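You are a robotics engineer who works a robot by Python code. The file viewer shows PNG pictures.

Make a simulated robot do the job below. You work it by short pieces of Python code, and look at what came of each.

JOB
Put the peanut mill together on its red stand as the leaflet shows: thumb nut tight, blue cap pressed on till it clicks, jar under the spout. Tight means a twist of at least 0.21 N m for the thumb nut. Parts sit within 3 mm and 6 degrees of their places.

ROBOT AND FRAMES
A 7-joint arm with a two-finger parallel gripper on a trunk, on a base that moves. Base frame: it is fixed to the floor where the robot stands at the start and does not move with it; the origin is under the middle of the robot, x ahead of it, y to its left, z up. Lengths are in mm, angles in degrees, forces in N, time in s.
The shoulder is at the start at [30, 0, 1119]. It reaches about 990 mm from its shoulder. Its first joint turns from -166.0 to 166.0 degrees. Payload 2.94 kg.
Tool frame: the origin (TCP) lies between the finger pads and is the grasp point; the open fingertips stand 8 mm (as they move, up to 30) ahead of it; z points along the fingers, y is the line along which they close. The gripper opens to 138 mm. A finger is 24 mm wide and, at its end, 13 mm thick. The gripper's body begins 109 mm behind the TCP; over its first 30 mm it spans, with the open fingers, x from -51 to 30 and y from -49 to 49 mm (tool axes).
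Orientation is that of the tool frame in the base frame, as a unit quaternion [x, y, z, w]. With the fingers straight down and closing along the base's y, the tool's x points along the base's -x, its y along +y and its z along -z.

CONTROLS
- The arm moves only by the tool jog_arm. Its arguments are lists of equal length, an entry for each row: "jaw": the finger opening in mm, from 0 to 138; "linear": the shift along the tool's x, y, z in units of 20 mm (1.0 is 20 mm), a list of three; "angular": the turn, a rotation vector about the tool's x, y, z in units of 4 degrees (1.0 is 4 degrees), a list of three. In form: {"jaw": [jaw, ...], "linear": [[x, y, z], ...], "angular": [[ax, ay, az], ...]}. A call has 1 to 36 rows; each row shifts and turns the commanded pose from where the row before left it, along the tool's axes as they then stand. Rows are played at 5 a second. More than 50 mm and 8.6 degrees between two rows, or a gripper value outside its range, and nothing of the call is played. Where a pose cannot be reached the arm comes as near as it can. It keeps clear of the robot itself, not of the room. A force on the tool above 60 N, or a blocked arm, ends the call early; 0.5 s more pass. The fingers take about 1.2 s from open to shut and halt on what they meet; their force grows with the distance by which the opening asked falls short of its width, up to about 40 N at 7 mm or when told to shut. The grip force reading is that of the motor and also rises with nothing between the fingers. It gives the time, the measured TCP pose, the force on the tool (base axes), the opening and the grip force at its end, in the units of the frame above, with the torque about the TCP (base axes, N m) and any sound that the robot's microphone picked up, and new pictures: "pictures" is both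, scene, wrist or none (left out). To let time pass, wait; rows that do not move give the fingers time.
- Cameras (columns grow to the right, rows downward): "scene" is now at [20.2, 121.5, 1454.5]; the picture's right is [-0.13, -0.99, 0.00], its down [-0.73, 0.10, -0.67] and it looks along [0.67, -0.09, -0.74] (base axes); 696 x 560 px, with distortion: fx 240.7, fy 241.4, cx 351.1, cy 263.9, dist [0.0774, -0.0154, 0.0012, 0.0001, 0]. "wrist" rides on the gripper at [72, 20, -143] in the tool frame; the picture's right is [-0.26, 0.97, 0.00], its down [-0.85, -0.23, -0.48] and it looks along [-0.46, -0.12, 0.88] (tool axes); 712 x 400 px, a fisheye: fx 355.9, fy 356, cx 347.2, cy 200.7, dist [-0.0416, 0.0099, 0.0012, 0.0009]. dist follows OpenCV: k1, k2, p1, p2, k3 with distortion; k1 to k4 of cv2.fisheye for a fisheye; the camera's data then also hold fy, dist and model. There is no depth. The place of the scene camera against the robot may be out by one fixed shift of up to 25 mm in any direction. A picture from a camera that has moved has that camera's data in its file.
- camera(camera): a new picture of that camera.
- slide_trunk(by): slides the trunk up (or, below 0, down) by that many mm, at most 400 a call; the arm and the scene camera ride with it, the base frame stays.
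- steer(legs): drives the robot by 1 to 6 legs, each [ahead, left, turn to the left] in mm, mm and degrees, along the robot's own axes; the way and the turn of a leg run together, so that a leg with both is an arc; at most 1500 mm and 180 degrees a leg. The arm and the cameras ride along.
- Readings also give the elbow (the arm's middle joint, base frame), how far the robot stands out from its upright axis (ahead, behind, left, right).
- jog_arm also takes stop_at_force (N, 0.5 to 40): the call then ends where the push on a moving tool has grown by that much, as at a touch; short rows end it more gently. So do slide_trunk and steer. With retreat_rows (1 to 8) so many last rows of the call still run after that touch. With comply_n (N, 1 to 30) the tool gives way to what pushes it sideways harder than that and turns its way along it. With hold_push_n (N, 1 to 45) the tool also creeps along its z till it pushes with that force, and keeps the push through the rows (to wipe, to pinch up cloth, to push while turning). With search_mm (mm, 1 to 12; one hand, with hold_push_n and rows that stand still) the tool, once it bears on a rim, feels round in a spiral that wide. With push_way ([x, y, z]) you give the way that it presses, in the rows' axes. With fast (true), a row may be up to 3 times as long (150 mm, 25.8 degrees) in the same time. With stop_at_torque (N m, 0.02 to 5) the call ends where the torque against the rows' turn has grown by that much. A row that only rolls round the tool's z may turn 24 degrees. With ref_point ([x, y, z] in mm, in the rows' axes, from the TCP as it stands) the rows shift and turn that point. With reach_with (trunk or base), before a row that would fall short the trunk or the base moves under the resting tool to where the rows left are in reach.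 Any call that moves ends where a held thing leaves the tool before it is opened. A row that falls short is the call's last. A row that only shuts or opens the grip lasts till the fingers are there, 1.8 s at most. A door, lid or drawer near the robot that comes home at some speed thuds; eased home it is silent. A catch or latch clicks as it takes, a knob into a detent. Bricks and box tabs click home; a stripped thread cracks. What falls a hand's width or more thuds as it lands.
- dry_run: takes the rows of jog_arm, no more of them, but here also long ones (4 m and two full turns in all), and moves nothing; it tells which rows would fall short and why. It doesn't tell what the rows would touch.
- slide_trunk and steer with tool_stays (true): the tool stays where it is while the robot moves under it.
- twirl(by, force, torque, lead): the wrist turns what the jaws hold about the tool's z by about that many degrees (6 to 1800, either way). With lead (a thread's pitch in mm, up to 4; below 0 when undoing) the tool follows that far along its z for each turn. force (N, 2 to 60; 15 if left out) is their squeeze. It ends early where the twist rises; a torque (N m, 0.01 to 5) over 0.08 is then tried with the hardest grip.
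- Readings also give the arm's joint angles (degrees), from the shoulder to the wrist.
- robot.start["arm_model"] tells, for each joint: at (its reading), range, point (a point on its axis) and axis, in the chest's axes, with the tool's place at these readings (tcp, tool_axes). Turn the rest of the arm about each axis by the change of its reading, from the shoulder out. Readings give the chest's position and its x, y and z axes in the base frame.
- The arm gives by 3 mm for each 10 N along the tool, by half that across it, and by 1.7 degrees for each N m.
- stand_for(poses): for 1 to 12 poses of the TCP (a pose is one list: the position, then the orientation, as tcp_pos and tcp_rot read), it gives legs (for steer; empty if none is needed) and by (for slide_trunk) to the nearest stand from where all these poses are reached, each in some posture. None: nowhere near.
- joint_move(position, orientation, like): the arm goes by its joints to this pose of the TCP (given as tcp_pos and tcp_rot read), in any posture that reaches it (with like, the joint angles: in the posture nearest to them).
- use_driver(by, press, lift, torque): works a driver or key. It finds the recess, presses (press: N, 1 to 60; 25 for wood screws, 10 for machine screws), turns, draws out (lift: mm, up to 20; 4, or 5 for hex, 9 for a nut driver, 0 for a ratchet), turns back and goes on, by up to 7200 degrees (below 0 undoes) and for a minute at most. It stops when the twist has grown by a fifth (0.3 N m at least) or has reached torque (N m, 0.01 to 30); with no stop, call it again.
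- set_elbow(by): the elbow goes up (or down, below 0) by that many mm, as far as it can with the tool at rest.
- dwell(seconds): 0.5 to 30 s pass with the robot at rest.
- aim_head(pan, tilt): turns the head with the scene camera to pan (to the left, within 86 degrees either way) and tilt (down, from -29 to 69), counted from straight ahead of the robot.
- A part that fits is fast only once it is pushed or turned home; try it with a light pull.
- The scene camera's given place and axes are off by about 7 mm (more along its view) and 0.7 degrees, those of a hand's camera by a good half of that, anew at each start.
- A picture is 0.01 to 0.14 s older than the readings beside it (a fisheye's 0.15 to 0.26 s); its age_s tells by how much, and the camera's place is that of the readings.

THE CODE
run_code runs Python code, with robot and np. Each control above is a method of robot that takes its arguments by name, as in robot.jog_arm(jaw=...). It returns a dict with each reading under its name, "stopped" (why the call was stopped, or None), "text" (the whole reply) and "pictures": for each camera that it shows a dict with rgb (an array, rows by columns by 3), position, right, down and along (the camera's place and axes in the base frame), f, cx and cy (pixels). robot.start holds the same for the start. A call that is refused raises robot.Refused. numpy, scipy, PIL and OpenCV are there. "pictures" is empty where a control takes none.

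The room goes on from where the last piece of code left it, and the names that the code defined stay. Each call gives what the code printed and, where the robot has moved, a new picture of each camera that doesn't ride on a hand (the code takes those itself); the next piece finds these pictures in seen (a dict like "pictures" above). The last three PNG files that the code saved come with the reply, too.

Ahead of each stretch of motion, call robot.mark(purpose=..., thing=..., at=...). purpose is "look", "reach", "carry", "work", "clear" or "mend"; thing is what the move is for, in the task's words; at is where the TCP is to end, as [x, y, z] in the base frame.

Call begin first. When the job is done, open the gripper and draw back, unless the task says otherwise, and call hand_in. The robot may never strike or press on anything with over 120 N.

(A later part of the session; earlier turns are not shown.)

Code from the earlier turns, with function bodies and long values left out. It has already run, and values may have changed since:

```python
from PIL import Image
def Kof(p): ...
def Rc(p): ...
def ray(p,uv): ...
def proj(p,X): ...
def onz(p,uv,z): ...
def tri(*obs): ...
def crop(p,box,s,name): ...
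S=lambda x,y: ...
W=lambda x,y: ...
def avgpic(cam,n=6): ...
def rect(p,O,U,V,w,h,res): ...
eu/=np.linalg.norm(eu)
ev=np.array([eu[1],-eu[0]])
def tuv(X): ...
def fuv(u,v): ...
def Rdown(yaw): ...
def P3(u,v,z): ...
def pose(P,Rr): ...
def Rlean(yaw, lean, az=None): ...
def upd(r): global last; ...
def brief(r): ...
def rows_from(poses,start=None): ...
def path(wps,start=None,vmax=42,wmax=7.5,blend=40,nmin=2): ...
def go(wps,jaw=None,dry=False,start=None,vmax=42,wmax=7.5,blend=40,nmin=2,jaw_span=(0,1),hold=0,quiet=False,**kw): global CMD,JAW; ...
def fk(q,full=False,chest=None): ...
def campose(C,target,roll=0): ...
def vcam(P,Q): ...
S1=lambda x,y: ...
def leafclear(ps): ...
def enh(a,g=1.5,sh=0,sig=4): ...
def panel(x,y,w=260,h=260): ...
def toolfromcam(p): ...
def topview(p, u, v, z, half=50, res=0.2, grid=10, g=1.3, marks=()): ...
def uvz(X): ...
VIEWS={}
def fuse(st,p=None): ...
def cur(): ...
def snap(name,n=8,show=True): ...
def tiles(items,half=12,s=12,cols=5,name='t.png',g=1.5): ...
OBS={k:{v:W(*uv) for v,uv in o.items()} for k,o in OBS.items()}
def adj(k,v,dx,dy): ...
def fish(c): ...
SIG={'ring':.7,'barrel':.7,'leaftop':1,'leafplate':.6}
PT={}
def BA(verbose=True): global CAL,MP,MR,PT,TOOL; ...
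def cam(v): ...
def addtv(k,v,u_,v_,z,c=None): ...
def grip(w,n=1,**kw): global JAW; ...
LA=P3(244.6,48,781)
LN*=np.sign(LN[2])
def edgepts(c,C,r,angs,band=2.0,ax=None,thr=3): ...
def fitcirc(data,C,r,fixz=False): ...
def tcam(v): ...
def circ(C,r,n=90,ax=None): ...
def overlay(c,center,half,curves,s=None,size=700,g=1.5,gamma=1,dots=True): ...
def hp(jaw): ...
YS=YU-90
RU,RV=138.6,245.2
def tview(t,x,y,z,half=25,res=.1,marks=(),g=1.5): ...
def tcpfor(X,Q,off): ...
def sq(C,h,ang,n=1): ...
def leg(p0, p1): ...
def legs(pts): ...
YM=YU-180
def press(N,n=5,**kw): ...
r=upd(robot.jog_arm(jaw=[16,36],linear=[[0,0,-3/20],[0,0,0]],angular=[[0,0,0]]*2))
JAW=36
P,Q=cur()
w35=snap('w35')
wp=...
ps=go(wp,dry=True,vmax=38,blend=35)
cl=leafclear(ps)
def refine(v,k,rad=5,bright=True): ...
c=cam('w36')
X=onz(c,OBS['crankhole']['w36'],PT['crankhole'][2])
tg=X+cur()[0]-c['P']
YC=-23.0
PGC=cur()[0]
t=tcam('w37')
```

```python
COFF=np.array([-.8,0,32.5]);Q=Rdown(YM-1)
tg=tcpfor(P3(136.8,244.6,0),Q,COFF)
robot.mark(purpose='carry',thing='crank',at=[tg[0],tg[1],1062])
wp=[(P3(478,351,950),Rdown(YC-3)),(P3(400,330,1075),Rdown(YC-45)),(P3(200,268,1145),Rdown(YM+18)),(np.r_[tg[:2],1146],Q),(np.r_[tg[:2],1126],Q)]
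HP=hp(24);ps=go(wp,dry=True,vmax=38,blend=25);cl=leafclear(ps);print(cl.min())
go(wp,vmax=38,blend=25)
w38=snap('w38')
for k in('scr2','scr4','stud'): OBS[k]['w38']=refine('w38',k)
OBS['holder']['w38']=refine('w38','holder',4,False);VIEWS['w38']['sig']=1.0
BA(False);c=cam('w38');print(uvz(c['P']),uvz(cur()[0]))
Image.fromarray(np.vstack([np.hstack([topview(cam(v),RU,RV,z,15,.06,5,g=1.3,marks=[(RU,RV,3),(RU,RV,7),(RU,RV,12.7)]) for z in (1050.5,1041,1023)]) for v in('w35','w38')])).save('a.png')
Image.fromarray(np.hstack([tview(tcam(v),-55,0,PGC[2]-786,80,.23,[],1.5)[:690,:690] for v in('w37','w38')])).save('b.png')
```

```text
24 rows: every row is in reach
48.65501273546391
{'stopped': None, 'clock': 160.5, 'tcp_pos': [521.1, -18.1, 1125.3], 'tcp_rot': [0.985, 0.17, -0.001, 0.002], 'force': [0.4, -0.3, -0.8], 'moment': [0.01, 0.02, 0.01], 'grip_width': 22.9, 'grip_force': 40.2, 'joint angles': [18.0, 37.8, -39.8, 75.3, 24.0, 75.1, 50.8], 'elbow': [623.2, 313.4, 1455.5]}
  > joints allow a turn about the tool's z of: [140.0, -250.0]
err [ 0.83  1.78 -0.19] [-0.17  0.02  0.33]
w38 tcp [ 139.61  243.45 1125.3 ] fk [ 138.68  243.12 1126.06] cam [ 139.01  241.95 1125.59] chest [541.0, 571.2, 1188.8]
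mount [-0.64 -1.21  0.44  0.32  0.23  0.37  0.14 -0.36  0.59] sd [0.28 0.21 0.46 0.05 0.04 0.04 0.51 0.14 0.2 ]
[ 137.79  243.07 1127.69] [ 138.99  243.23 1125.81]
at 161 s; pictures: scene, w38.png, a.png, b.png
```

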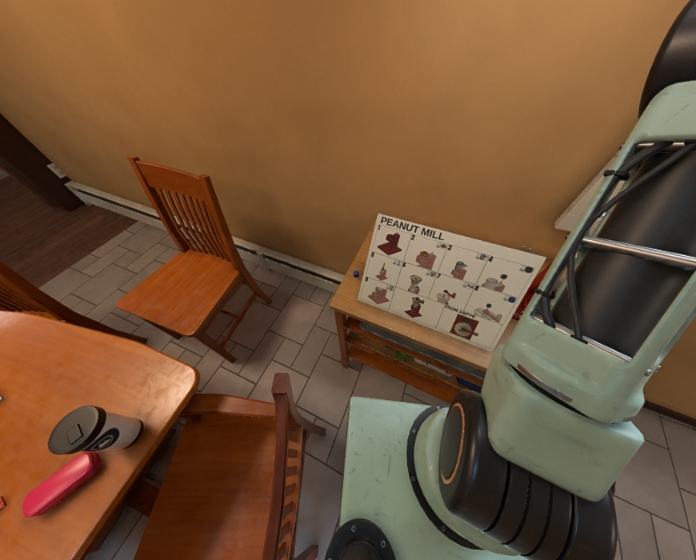

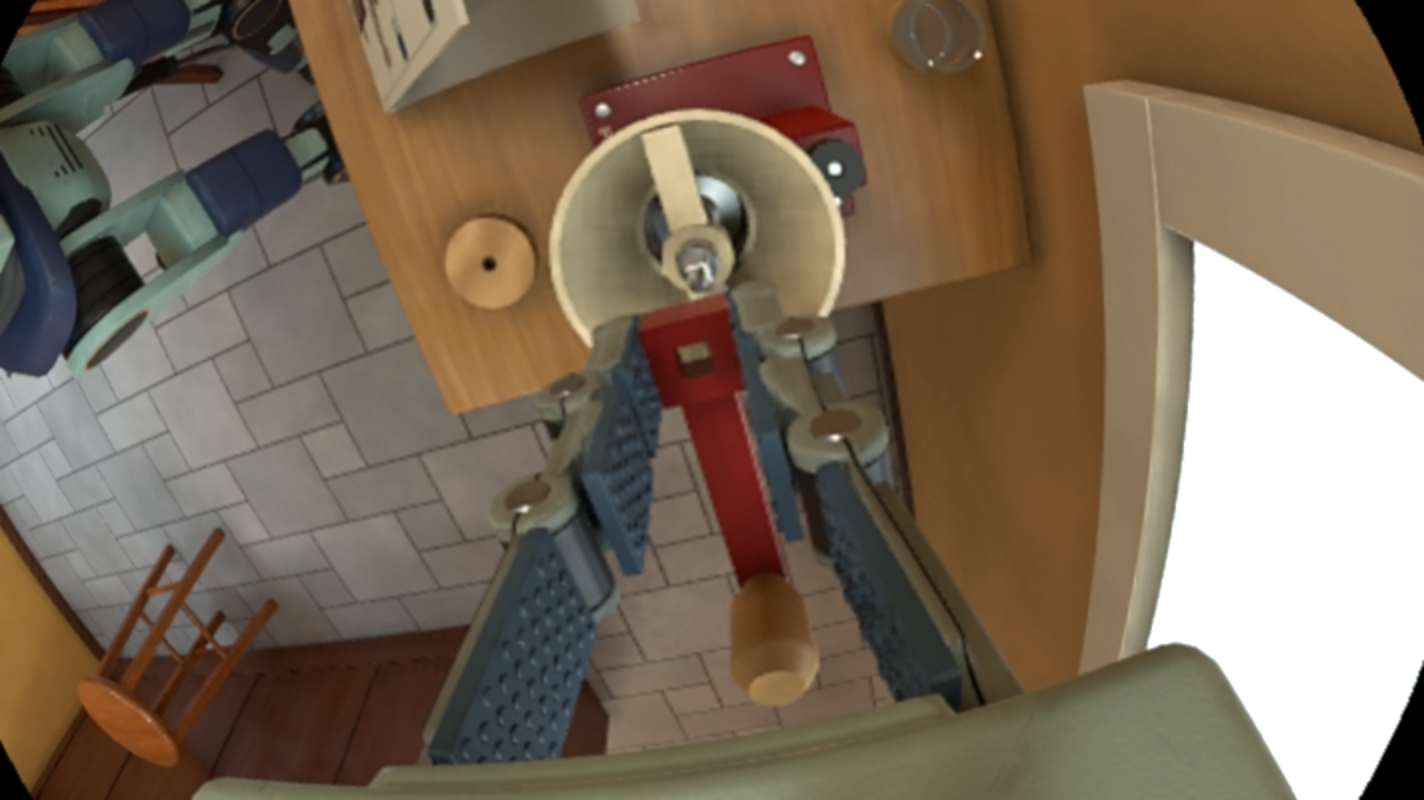

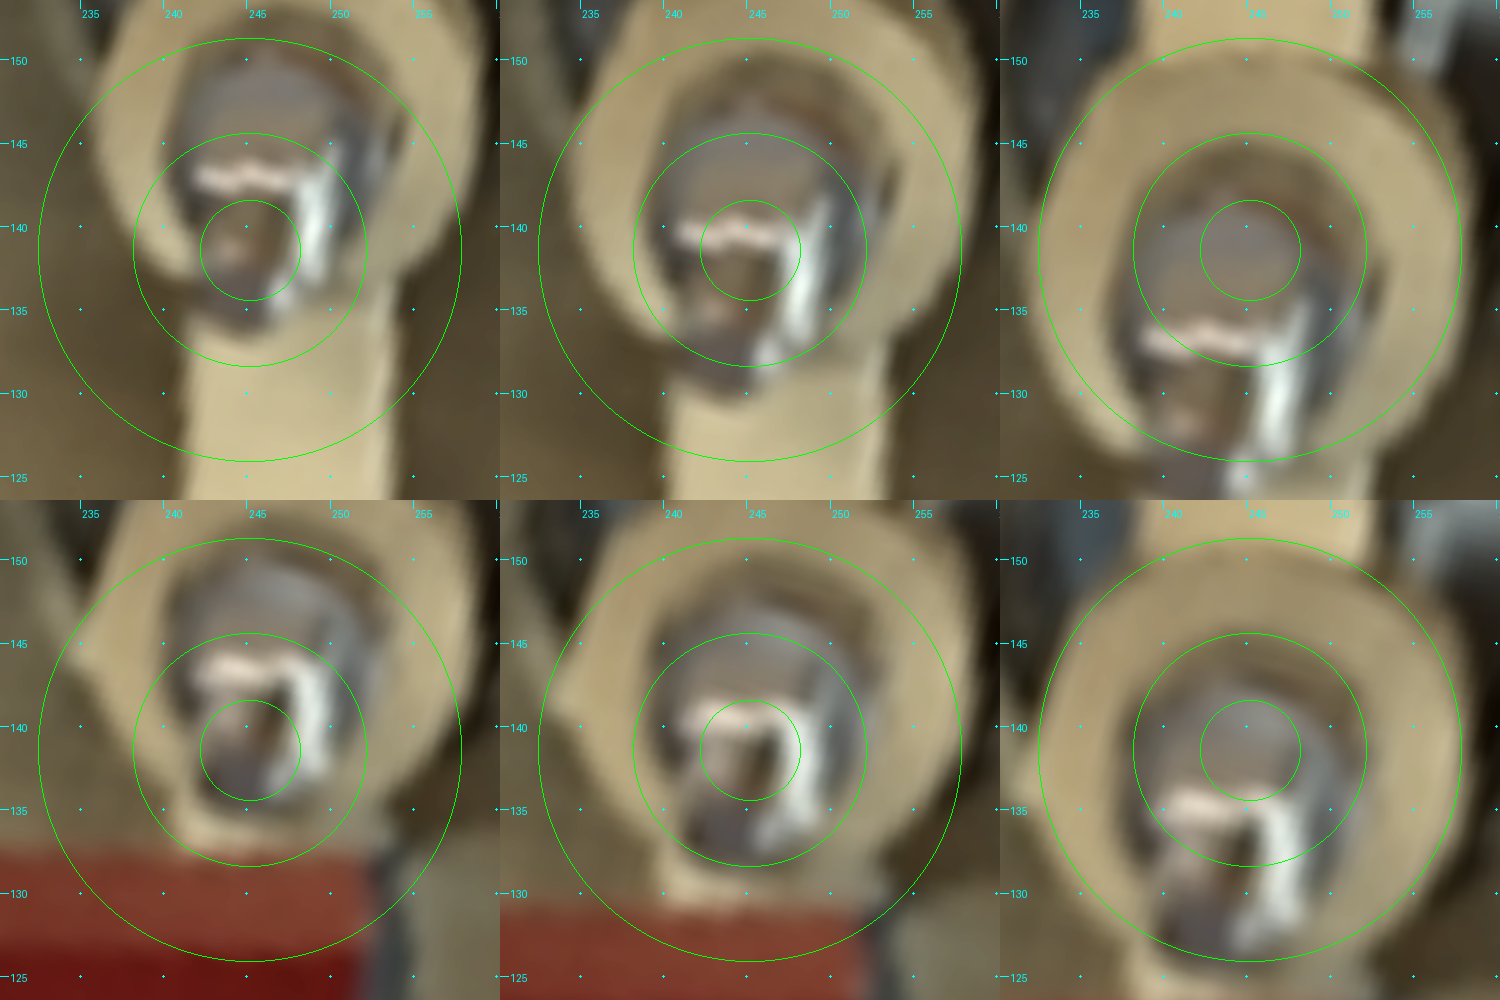

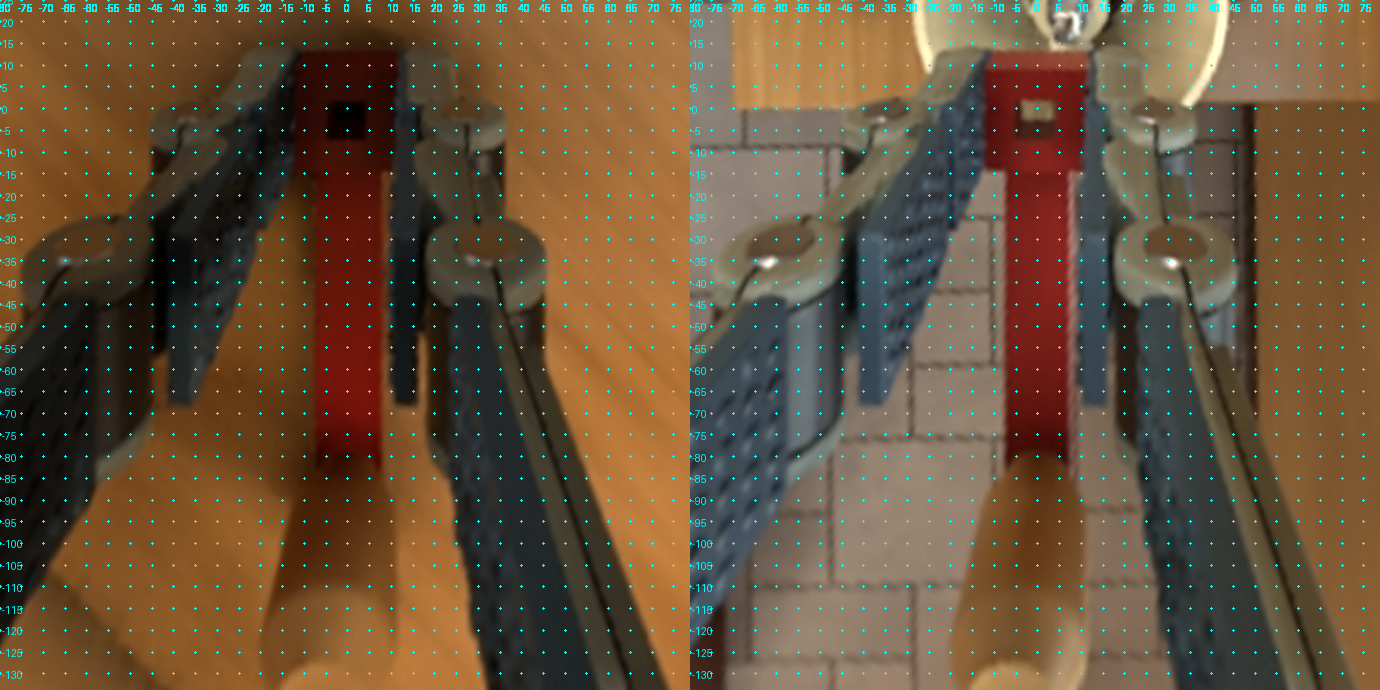

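```python
P,_=cur();d=P3(137.1,244.7,0)-(c['P']+c['Q'].apply(COFF));d[2]=0;print(d@np.r_[eu,0],d@np.r_[ev,0]);Q=Rdown(YM-1)
r=go([(P+d+[0,0,-20],Q),(np.r_[(P+d)[:2],1054],Q)],vmax=5,blend=3,stop_at_force=6)
print(uvz(cur()[0]))
w39=snap('w39')
```

```text
0.16268448081055578 1.5732344723361968
{'stopped': "stopped in row 16: the force on the tool changed by as much as was asked; the commanded pose now lies on the row's line, as far along as the tool got", 'clock': 164.3, 'tcp_pos': [520.0, -20.5, 1061.9], 'tcp_rot': [0.986, 0.167, 0.001, 0.002], 'force': [0.3, -0.7, 2.0], 'moment': [0.01, -0.06, 0.03], 'grip_width': 22.9, 'grip_force': 40.0, 'joint angles': [17.6, 41.8, -39.5, 80.3, 27.4, 67.4, 48.8], 'elbow': [631.7, 296.6, 1437.6]}
  > joints allow a turn about the tool's z of: [140.0, -270.0]
  > stopped in row 16: the force on the tool changed by as much as was asked; the commanded pose now lies on the row's line, as far along as the tool got
err [-1.18 -0.79  8.4 ] [-0.21 -0.06 -0.13]
[ 137.78  245.14 1062.4 ]
w39 tcp [ 137.75  245.32 1061.9 ] fk [ 137.79  245.05 1062.66] cam [ 138.85  243.43 1061.13] chest [541.0, 571.4, 1189.2]
at 164 s; pictures: scene, w39.png
```

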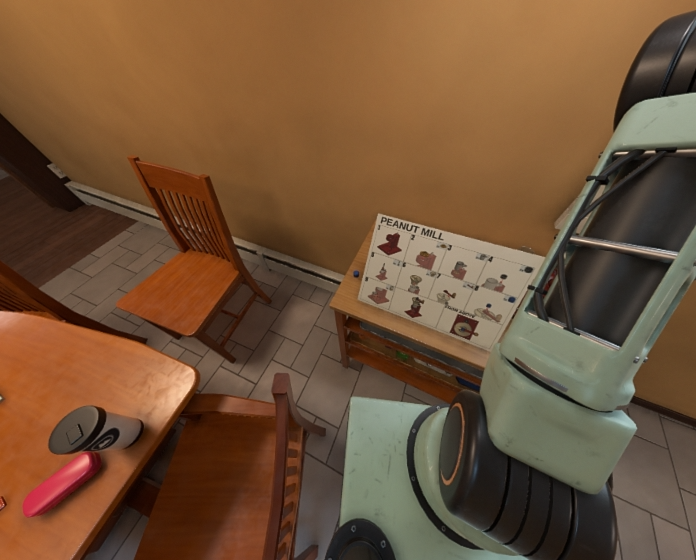

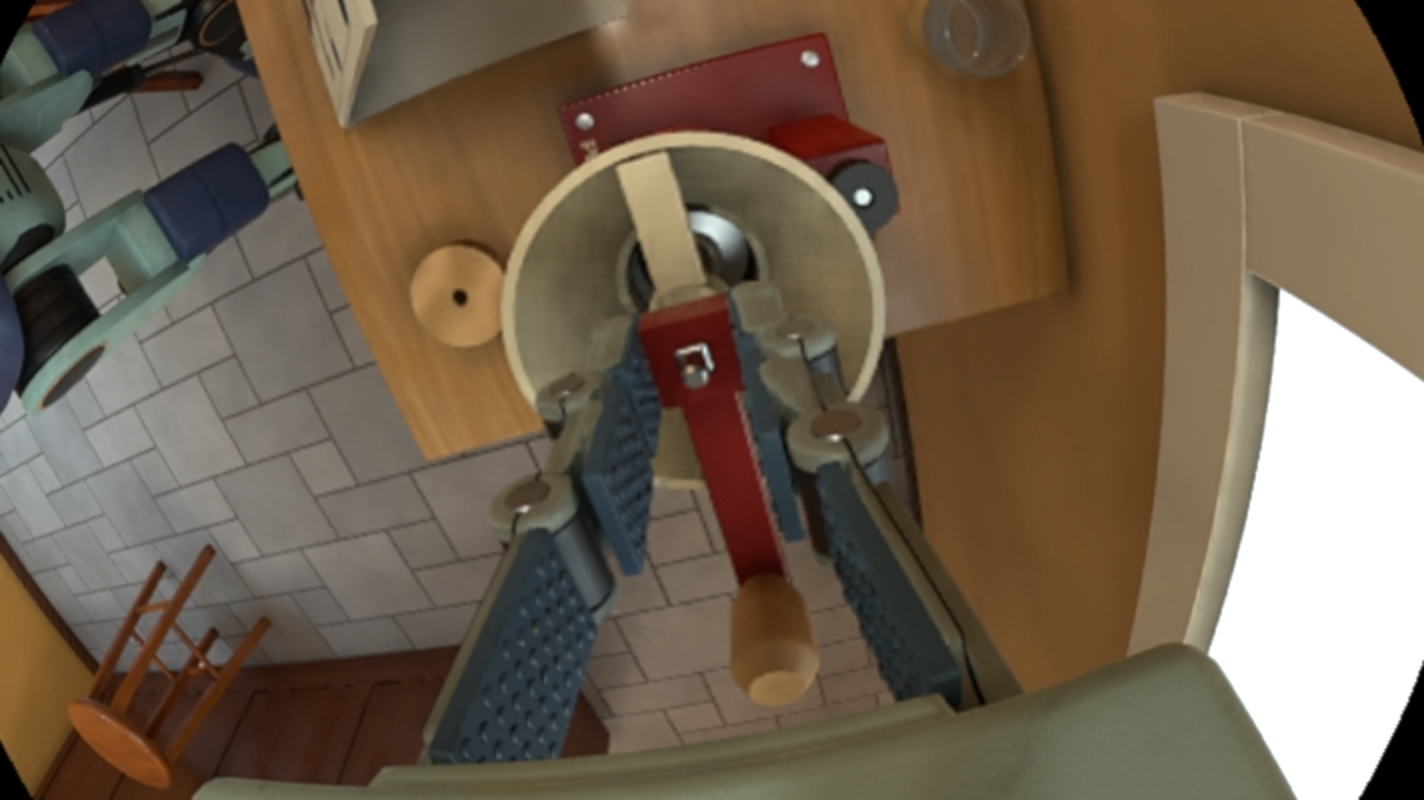

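```python
robot.mark(purpose='clear',thing='crank',at=P3(RU,RV,1115).tolist())
grip(36)
P,Q=cur()
go([(P+[0,0,48],Rdown(YM))],vmax=30,quiet=True)
w40=snap('w40')
for k in('scr2','scr4','stud'): OBS[k]['w40']=refine('w40',k);OBS[k]['w39']=refine('w39',k)
for v in('w39','w40'): OBS['holder'][v]=refine(v,'holder',4,False);VIEWS[v]['sig']=.8
BA(False);c=cam('w40');print(uvz(c['P']),uvz(cam('w39')['P']))
Image.fromarray(np.vstack([np.hstack([topview(cam(v),RU,RV,z,15,.06,5,g=1.3,marks=[(RU,RV,3),(RU,RV,7)]) for z in (1050.5,1042)]+[topview(cam(v),RU-86.5,RV,1074.5,15,.06,5,g=1.3)]) for v in('w39','w40')])).save('a.png')
wp=[(P3(190,215,1150),Rdown(YM+12)),(P3(690,125,1130),Rdown(YS-3)),(P3(732,142,1010),Rdown(YS)),(P3(729,146,855),Rdown(YS))]
HP=hp(52);ps=go(wp,dry=True,vmax=42,blend=35);cl=leafclear(ps);print(cl)
```

```text
{'stopped': None, 'clock': 164.9, 'tcp_pos': [520.9, -21.2, 1061.1], 'tcp_rot': [0.986, 0.167, 0.001, 0.002], 'force': [0.3, 0.4, -0.4], 'moment': [0.0, 0.0, 0.0], 'grip_width': 36.1, 'grip_force': 0.2, 'joint angles': [17.6, 41.9, -39.4, 80.2, 27.4, 67.5, 48.9], 'elbow': [630.0, 299.4, 1438.0]}
  > mean force: [0.15, -0.33, 0.32]
  > joints allow a turn about the tool's z of: [140.0, -270.0]
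err [-0.87 -0.29  0.62] [ 0.08  0.32 -0.12]
w40 tcp [ 138.01  245.2  1111.  ] fk [ 137.58  246.03 1109.99] cam [ 138.26  245.06 1109.53] chest [540.9, 571.2, 1189.3]
mount [-0.57 -1.22  0.4   0.31  0.23  0.37  0.15 -0.35  0.61] sd [0.28 0.21 0.45 0.05 0.04 0.04 0.51 0.14 0.2 ]
[ 138.13  245.75 1109.63] [ 137.91  244.93 1062.06]
23 rows: every row is in reach
[97.8  91.98 86.83 81.2  78.04 74.15 70.05 67.5  66.27 64.29 63.95 65.42 68.74 76.63 76.94 58.3  35.97 25.53 19.89 11.9  10.96  9.2  10.21]
at 166 s; pictures: scene, w40.png, a.png
```

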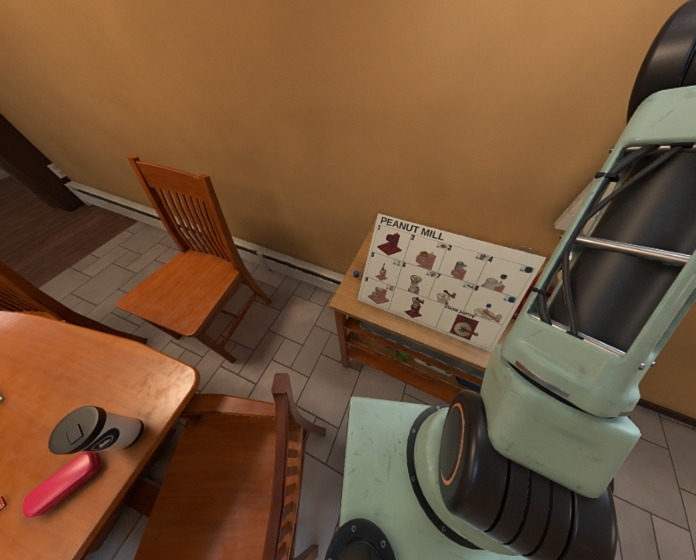

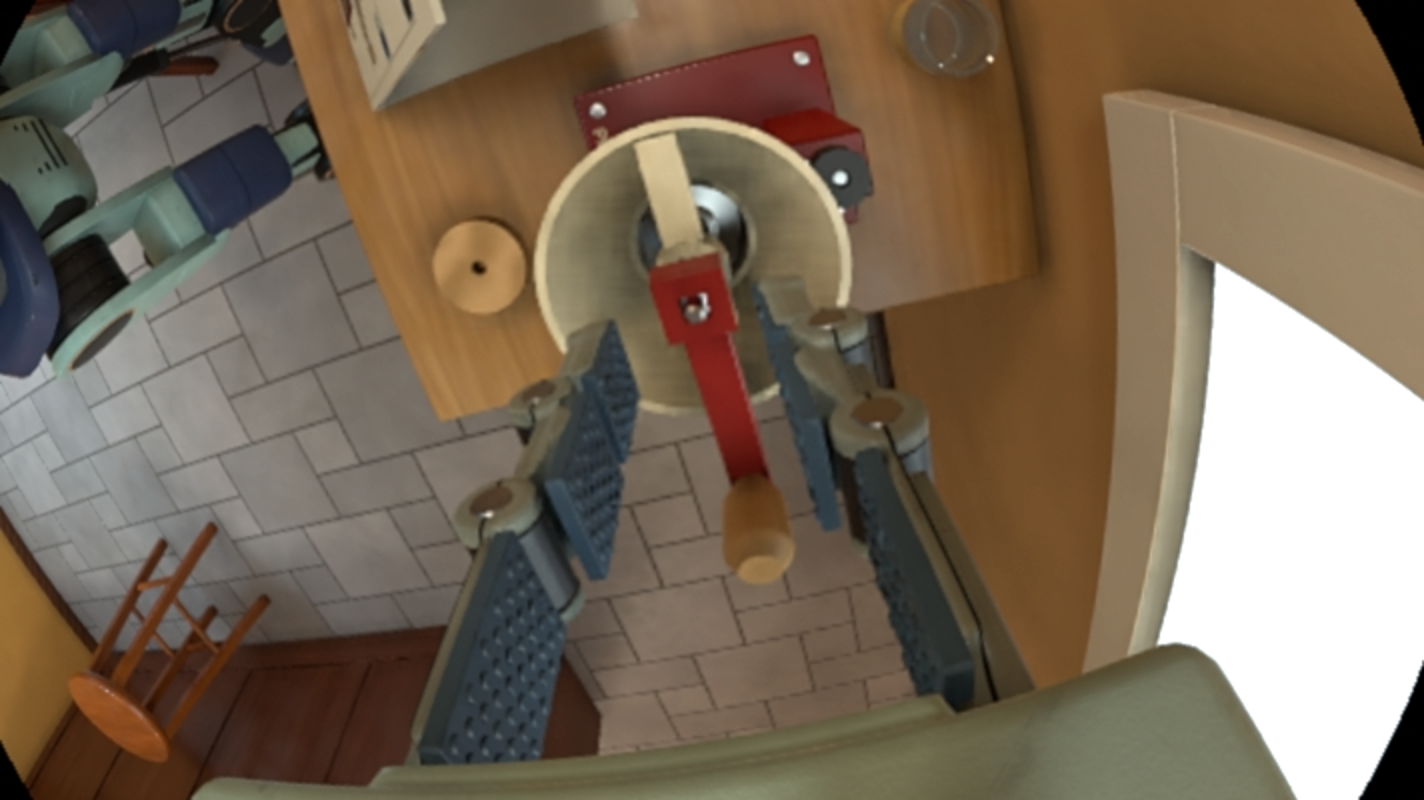

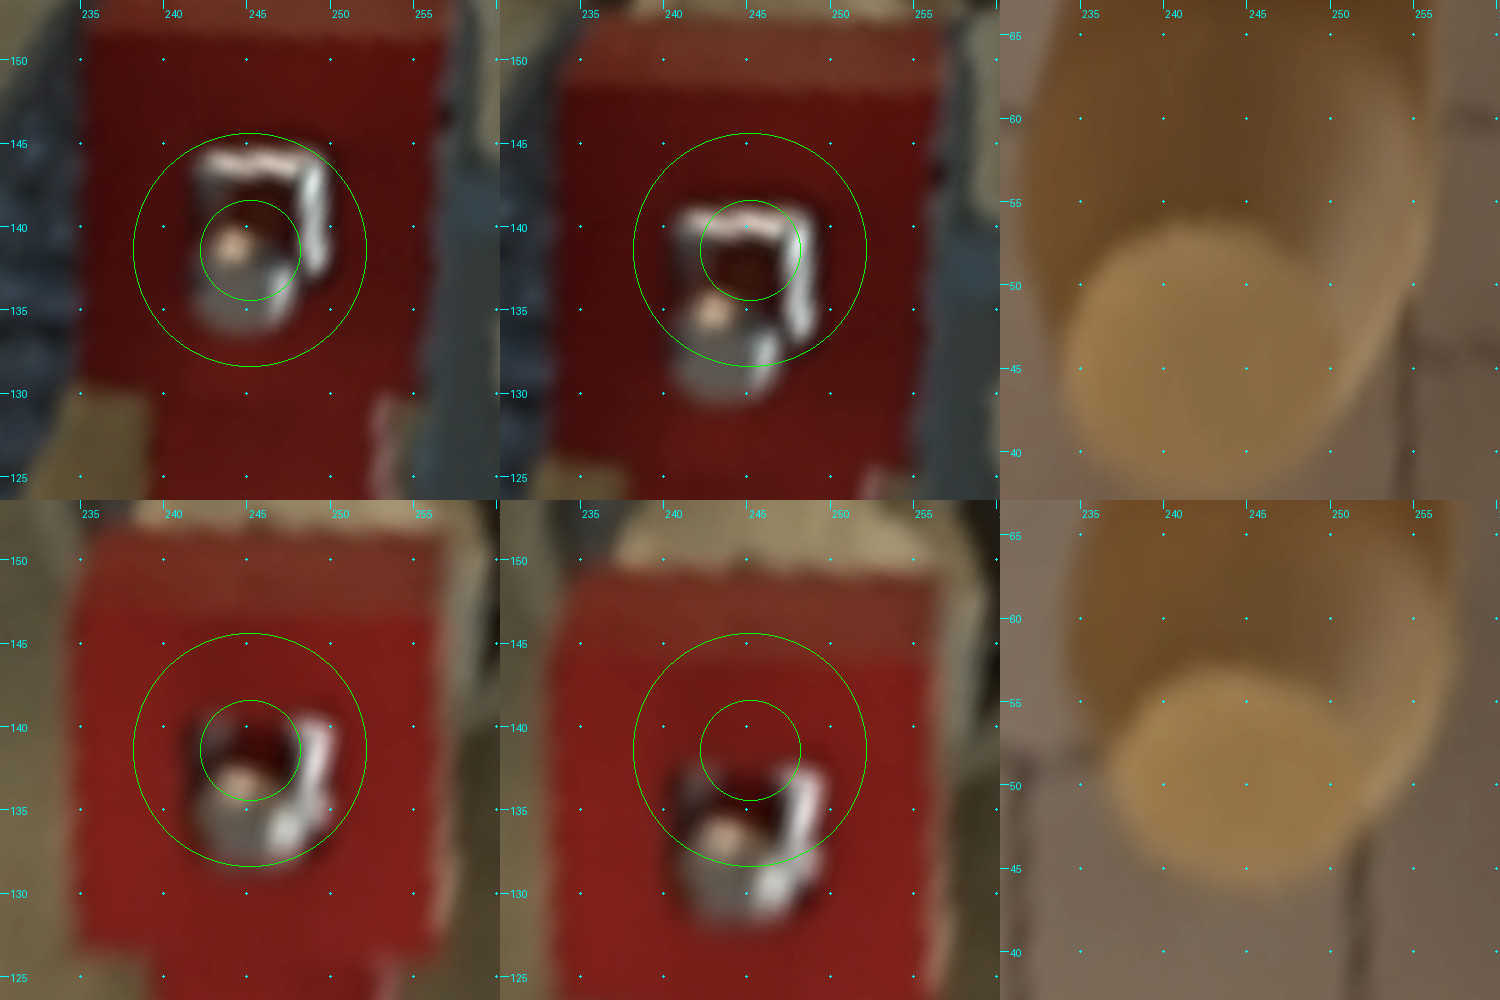

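```python
for v,aa in dict(w33=np.arange(-100,100,4),w35=np.arange(-110,110,4),w38=np.arange(-115,115,4),w39=np.arange(-100,100,4),w40=np.arange(-110,100,4)).items():
    C=P3(137.5,245,1021.4);X,rr,e=fitcirc([(cam(v),edgepts(cam(v),C,54.1,aa,band=1.8))],C,54,True);print(v,tuv(X),rr,e)
robot.mark(purpose='reach',thing='blue cap',at=P3(722,146,812).tolist())
wp=[(P3(190,215,1150),Rdown(YM+12)),(P3(700,125,1130),Rdown(YS-3)),(P3(740,142,1010),Rdown(YS)),(P3(735,146,860),Rdown(YS))]
HP=hp(44);ps=go(wp,dry=True,vmax=42,blend=35);cl=leafclear(ps);print(cl)
go(wp,jaw=52,vmax=42,blend=35)
w41=snap('w41');c=cam('w41')
Image.fromarray(topview(c,700,146,795,45,.12,marks=[(707.6,146,10)])).save('b.png')
```

```text
w33 [137.82 245.02] 54.16207868448513 0.06122303317019373
w35 [137.07 244.98] 54.820828959199844 0.06480741607909835
w38 [137.72 245.05] 54.384968554988916 0.09413993616415439
w39 [137.67 244.94] 54.43775043667931 0.06361540557438161
w40 [136.95 245.28] 54.698739687413344 0.08539780189841295
23 rows: every row is in reach
[97.88 91.28 85.31 79.6  76.77 73.36 69.76 67.63 66.22 64.51 64.28 65.68 68.74 75.87 78.73 62.66 43.93 36.99 31.74 23.14 20.68 19.53 19.15]
{'stopped': None, 'clock': 171.3, 'tcp_pos': [1047.3, 279.9, 861.4], 'tcp_rot': [0.573, 0.82, 0.0, 0.001], 'force': [-0.6, -0.3, 0.0], 'moment': [0.01, -0.04, 0.02], 'grip_width': 51.2, 'grip_force': 0.0, 'joint angles': [-28.9, 52.9, -8.6, 88.1, 10.5, 39.7, 33.8], 'elbow': [838.9, 421.7, 1381.6]}
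  > joints allow a turn about the tool's z of: [170.0, -250.0]
err [0.74 0.21 0.72] [-0.15 -0.03 -0.22]
w41 tcp [736.52 146.5  861.4 ] fk [735.4  145.84 860.39] cam [735.87 144.68 859.73] chest [540.9, 571.3, 1189.6]
at 171 s; pictures: scene, w41.png, b.png
```

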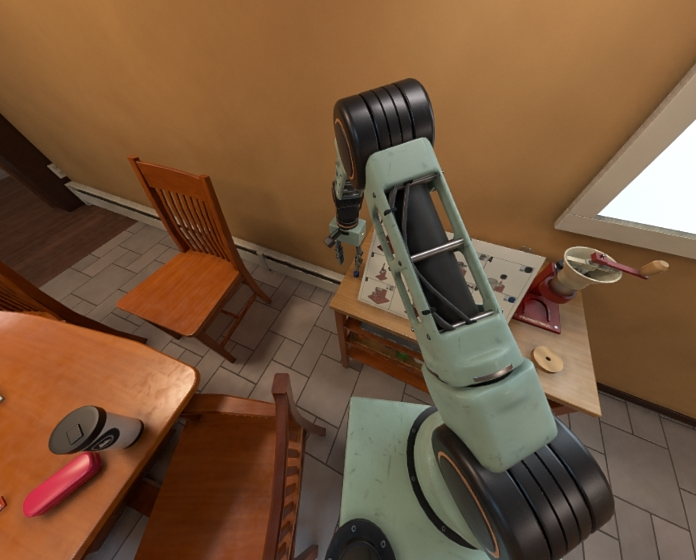

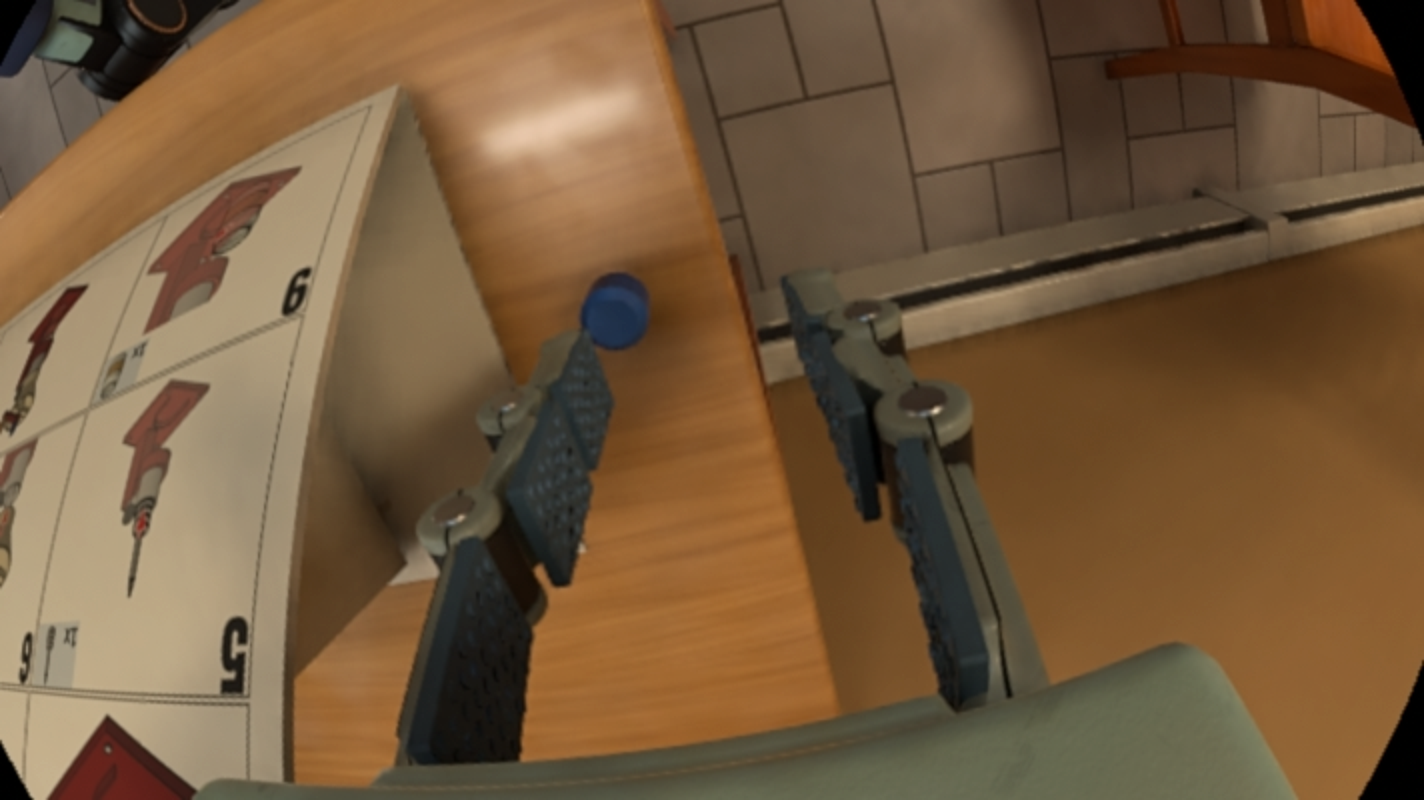

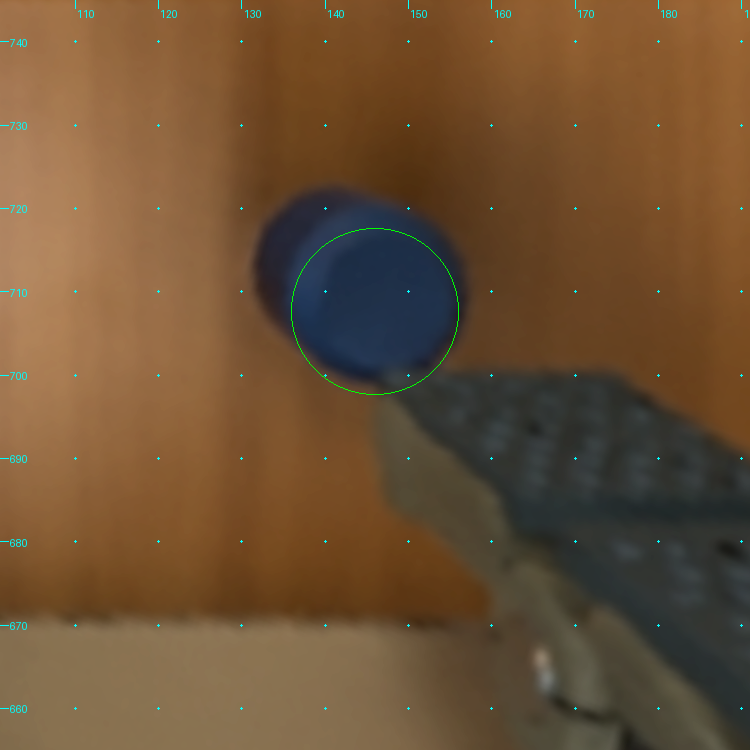

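```python
for uv in[(385,130),(343,290),(303,550),(293,750)]:
    d=ray(c,W(*uv));print(uvz(c['position']+d*((LA-c['position'])@LN)/(d@LN)))
print('table edge',uvz(onz(c,W(735,270),777)))
go([(P3(723,147.2,834),Rdown(YS)),(P3(723,147.2,811.5),Rdown(YS))],jaw=56,jaw_span=(0,.4),vmax=14,blend=5)
J=[49,42,35,29,25,12];r=upd(robot.jog_arm(jaw=J,linear=[[0,0,0]]*len(J),angular=[[0,0,0]]*len(J)));JAW=12;brief(r)
w42=snap('w42');t=tcam('w42');PGK=cur()[0];z=PGK[2]-795
Image.fromarray(tview(t,0,0,z,25,.07,[(0,0,11),(0,0,8)],2)).save('b.png')
```

```text
[667.8   65.36 811.64]
[669.06  96.52 866.64]
[669.87 126.64 919.8 ]
[669.42 144.1  950.63]
table edge [750.01 146.87 777.  ]
{'stopped': None, 'clock': 172.9, 'tcp_pos': [1034.8, 276.3, 810.3], 'tcp_rot': [0.569, 0.823, 0.002, 0.0], 'force': [-0.1, 0.3, 0.3], 'moment': [-0.03, 0.02, 0.02], 'grip_width': 57.7, 'grip_force': 0.1, 'joint angles': [-26.6, 57.9, -7.0, 88.2, 11.2, 34.4, 31.3], 'elbow': [846.8, 407.7, 1351.6]}
  > joints allow a turn about the tool's z of: [170.0, -250.0]
err [ 0.12  1.05 -0.81] [ 0.22 -0.28  0.32]
{'stopped': None, 'clock': 175.7, 'tcp_pos': [1034.5, 275.5, 811.7], 'tcp_rot': [0.569, 0.823, 0.002, 0.0], 'force': [-0.3, 0.9, -0.3], 'moment': [0.01, 0.01, 0.02], 'grip_width': 21.8, 'grip_force': 34.6, 'joint angles': [-26.6, 57.8, -7.0, 88.3, 11.2, 34.4, 31.3], 'elbow': [850.7, 406.0, 1355.1]}
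  > mean force: [0.09, -0.14, -0.06]
  > joints allow a turn about the tool's z of: [170.0, -250.0]
w42 tcp [722.98 146.19 811.7 ] fk [723.26 146.4  811.44] cam [723.45 145.41 811.02] chest [541.0, 571.3, 1189.6]
at 176 s; pictures: scene, w42.png, b.png
```

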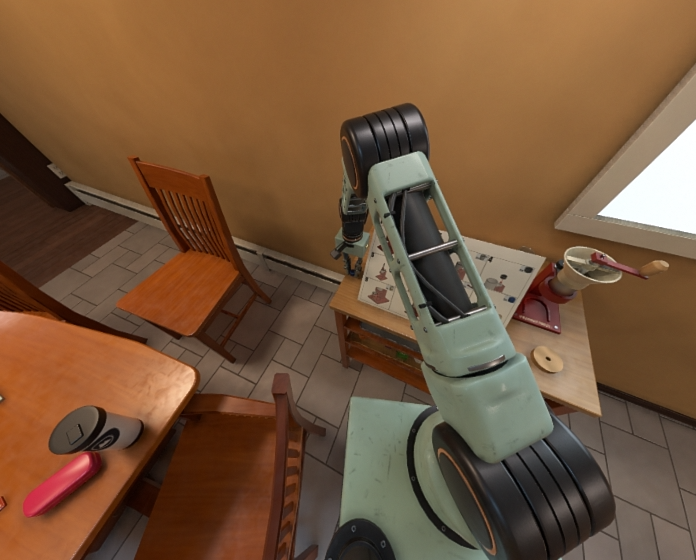

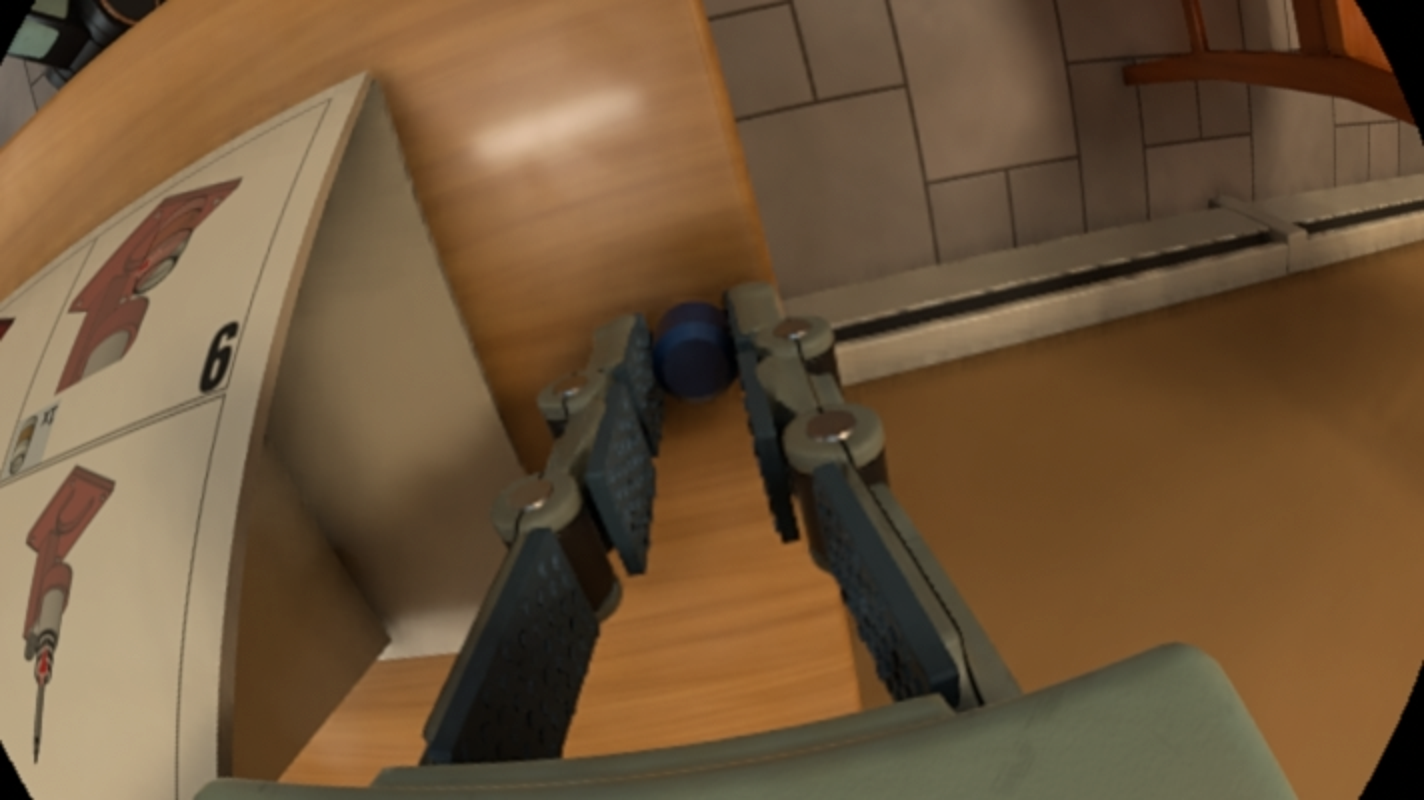

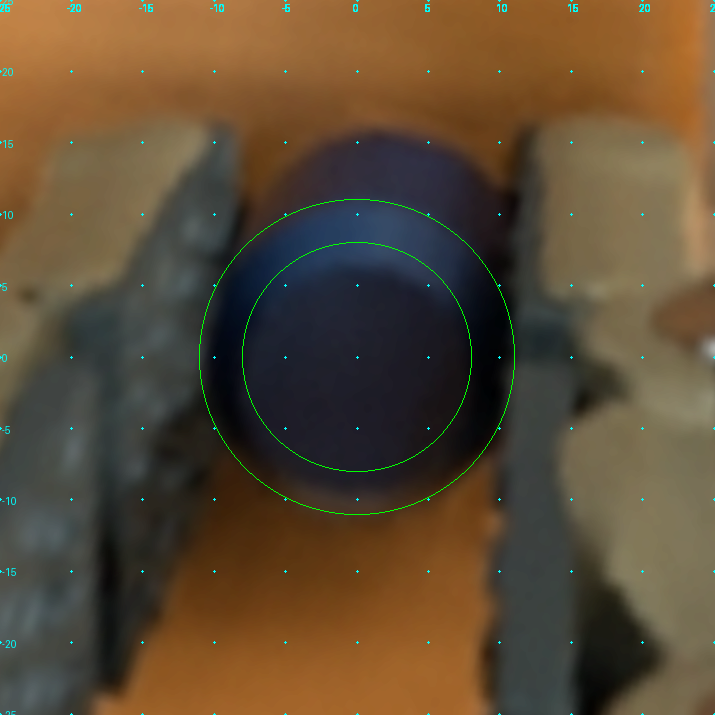

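```python
KOFF=np.array([-1.2,-.1,34.5]);Q=Rdown(YS);tg=tcpfor(P3(134.8,245.3,0),Q,KOFF)
robot.mark(purpose='carry',thing='blue cap',at=[tg[0],tg[1],1077])
wp=[(P3(734,146,850),Q),(P3(740,142,1010),Q),(P3(700,125,1135),Q),(P3(200,215,1150),Q),(np.r_[tg[:2],1148],Q),(np.r_[tg[:2],1128],Q)]
HP=hp(22);ps=go(wp,dry=True,vmax=40,blend=25);cl=leafclear(ps);print(cl)
JAW=0
go(wp,vmax=40,blend=25)
w43=snap('w43')
c=cam('w43');print(proj(c,[PT[k] for k in('scr1','scr2','leafplate','holder')])*2)
Image.fromarray(np.hstack([topview(c,RU,RV,z,15,.06,5,g=1.3,marks=[(RU,RV,3),(RU,RV,7)]) for z in (1051,1042)]+[tview(tcam('w43'),0,0,PGK[2]-795,15,.06,[(-1.2,-.1,11),(-1.2,-.1,8)],1.6)])).save('a.png')
```

```text
25 rows: every row is in reach
[ 14.16  19.48  21.8   23.03  41.69  47.32  48.86  60.05  77.51  82.29  78.69  75.63  73.18  71.4   70.34  70.04  70.5   71.71  73.63  74.25  75.24
  83.24 104.39 111.7  106.41]
{'stopped': None, 'clock': 181.1, 'tcp_pos': [519.0, -19.1, 1129.2], 'tcp_rot': [0.572, 0.82, 0.0, -0.001], 'force': [1.6, -0.3, 1.0], 'moment': [0.01, 0.0, 0.0], 'grip_width': 21.8, 'grip_force': 33.6, 'joint angles': [24.7, 35.5, -28.5, 74.2, 16.6, 74.4, -35.0], 'elbow': [597.1, 316.1, 1467.4]}
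  > joints allow a turn about the tool's z of: [230.0, -150.0]
err [1.86 0.97 1.83] [ 0.06  0.11 -0.14]
w43 tcp [ 137.3   243.66 1129.2 ] fk [ 136.82  243.93 1130.14] cam [ 137.08  243.4  1130.61] chest [541.0, 571.3, 1189.3]
[[600.43 119.9 ]
 [751.17  78.58]
 [839.13 118.6 ]
 [590.51 -43.98]]
at 181 s; pictures: scene, w43.png, a.png
```

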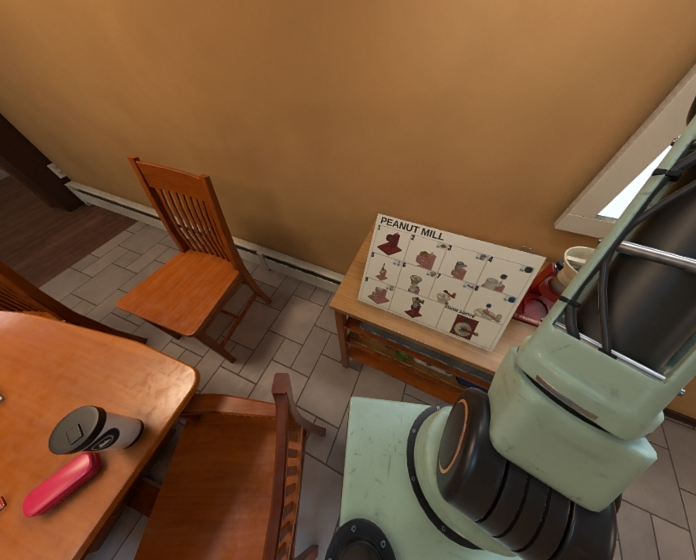

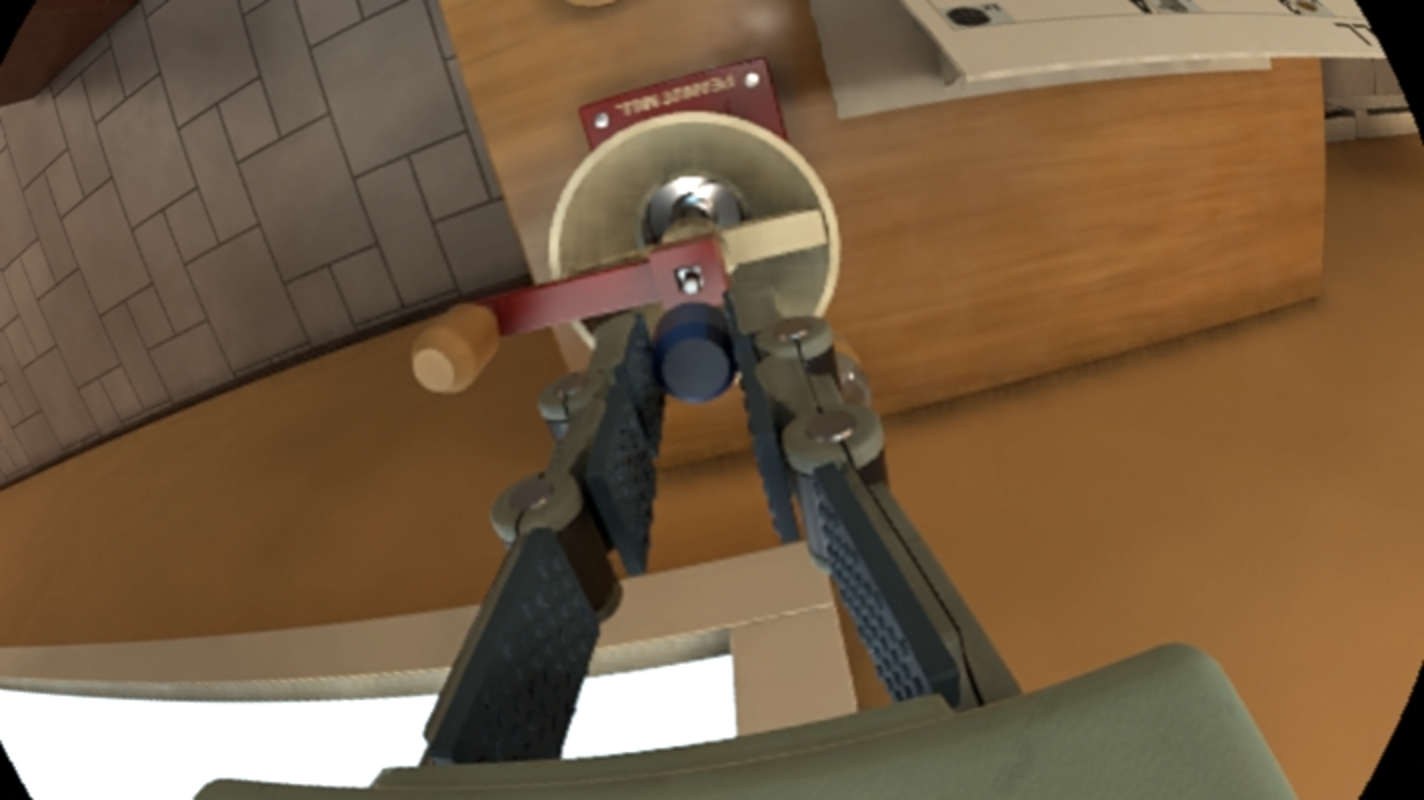

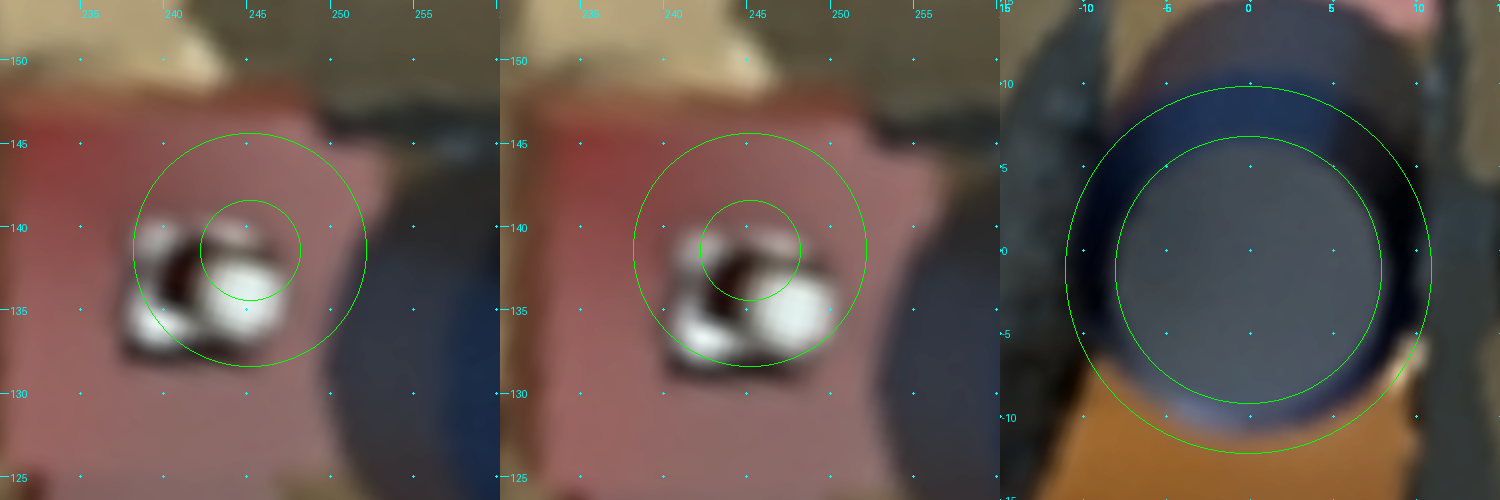

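```python
addtv('pin','w43',135.7,244.7,1051,c);addtv('pin','w40',134.4,245.3,1050.5)
for k in('scr1','scr2'): OBS[k]['w43']=refine('w43',k)
OBS['leafplate']['w43']=W(839,120);w43['sig']=.8
BA(False);c=cam('w43');print(uvz(PT['pin']),uvz(c['P']),uvz(cur()[0]))
KOFF=np.array([-1.5,-.1,34.5]);X=onz(c,OBS['pin']['w43'],PT['pin'][2]);d=X-(c['P']+c['Q'].apply(KOFF));d[2]=0;print(d@np.r_[eu,0],d@np.r_[ev,0])
P,_=cur();Q=Rdown(YS)
r=go([(P+d+[0,0,-18],Q),(np.r_[(P+d)[:2],1072],Q)],vmax=5,blend=3,stop_at_force=5)
print(uvz(cur()[0]))
w44=snap('w44')
```

```text
mount [-0.58 -1.3   0.42  0.31  0.25  0.38  0.14 -0.36  0.6 ] sd [0.28 0.21 0.45 0.05 0.04 0.04 0.51 0.14 0.2 ]
[ 135.04  245.08 1051.08] [ 136.45  243.93 1130.59] [ 136.98  243.84 1129.83]
-1.1628334383665924 -0.36076574092380714
{'stopped': "stopped in row 14: the force on the tool changed by as much as was asked; the commanded pose now lies on the row's line, as far along as the tool got", 'clock': 184.4, 'tcp_pos': [517.9, -19.9, 1078.7], 'tcp_rot': [0.572, 0.82, 0.0, -0.001], 'force': [-0.3, -0.4, 1.2], 'moment': [-0.02, -0.02, 0.02], 'grip_width': 21.8, 'grip_force': 34.3, 'joint angles': [25.1, 37.8, -27.2, 79.1, 17.6, 67.3, -36.1], 'elbow': [600.3, 306.1, 1454.7]}
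  > joints allow a turn about the tool's z of: [230.0, -150.0]
  > stopped in row 14: the force on the tool changed by as much as was asked; the commanded pose now lies on the row's line, as far along as the tool got
err [ 0.23 -0.    6.34] [ 0.03  0.08 -0.1 ]
[ 136.03  243.56 1078.34]
w44 tcp [ 135.99  244.03 1078.7 ] fk [ 136.05  243.32 1078.16] cam [ 135.89  243.76 1078.1 ] chest [541.0, 571.4, 1189.3]
at 184 s; pictures: scene, w44.png
```

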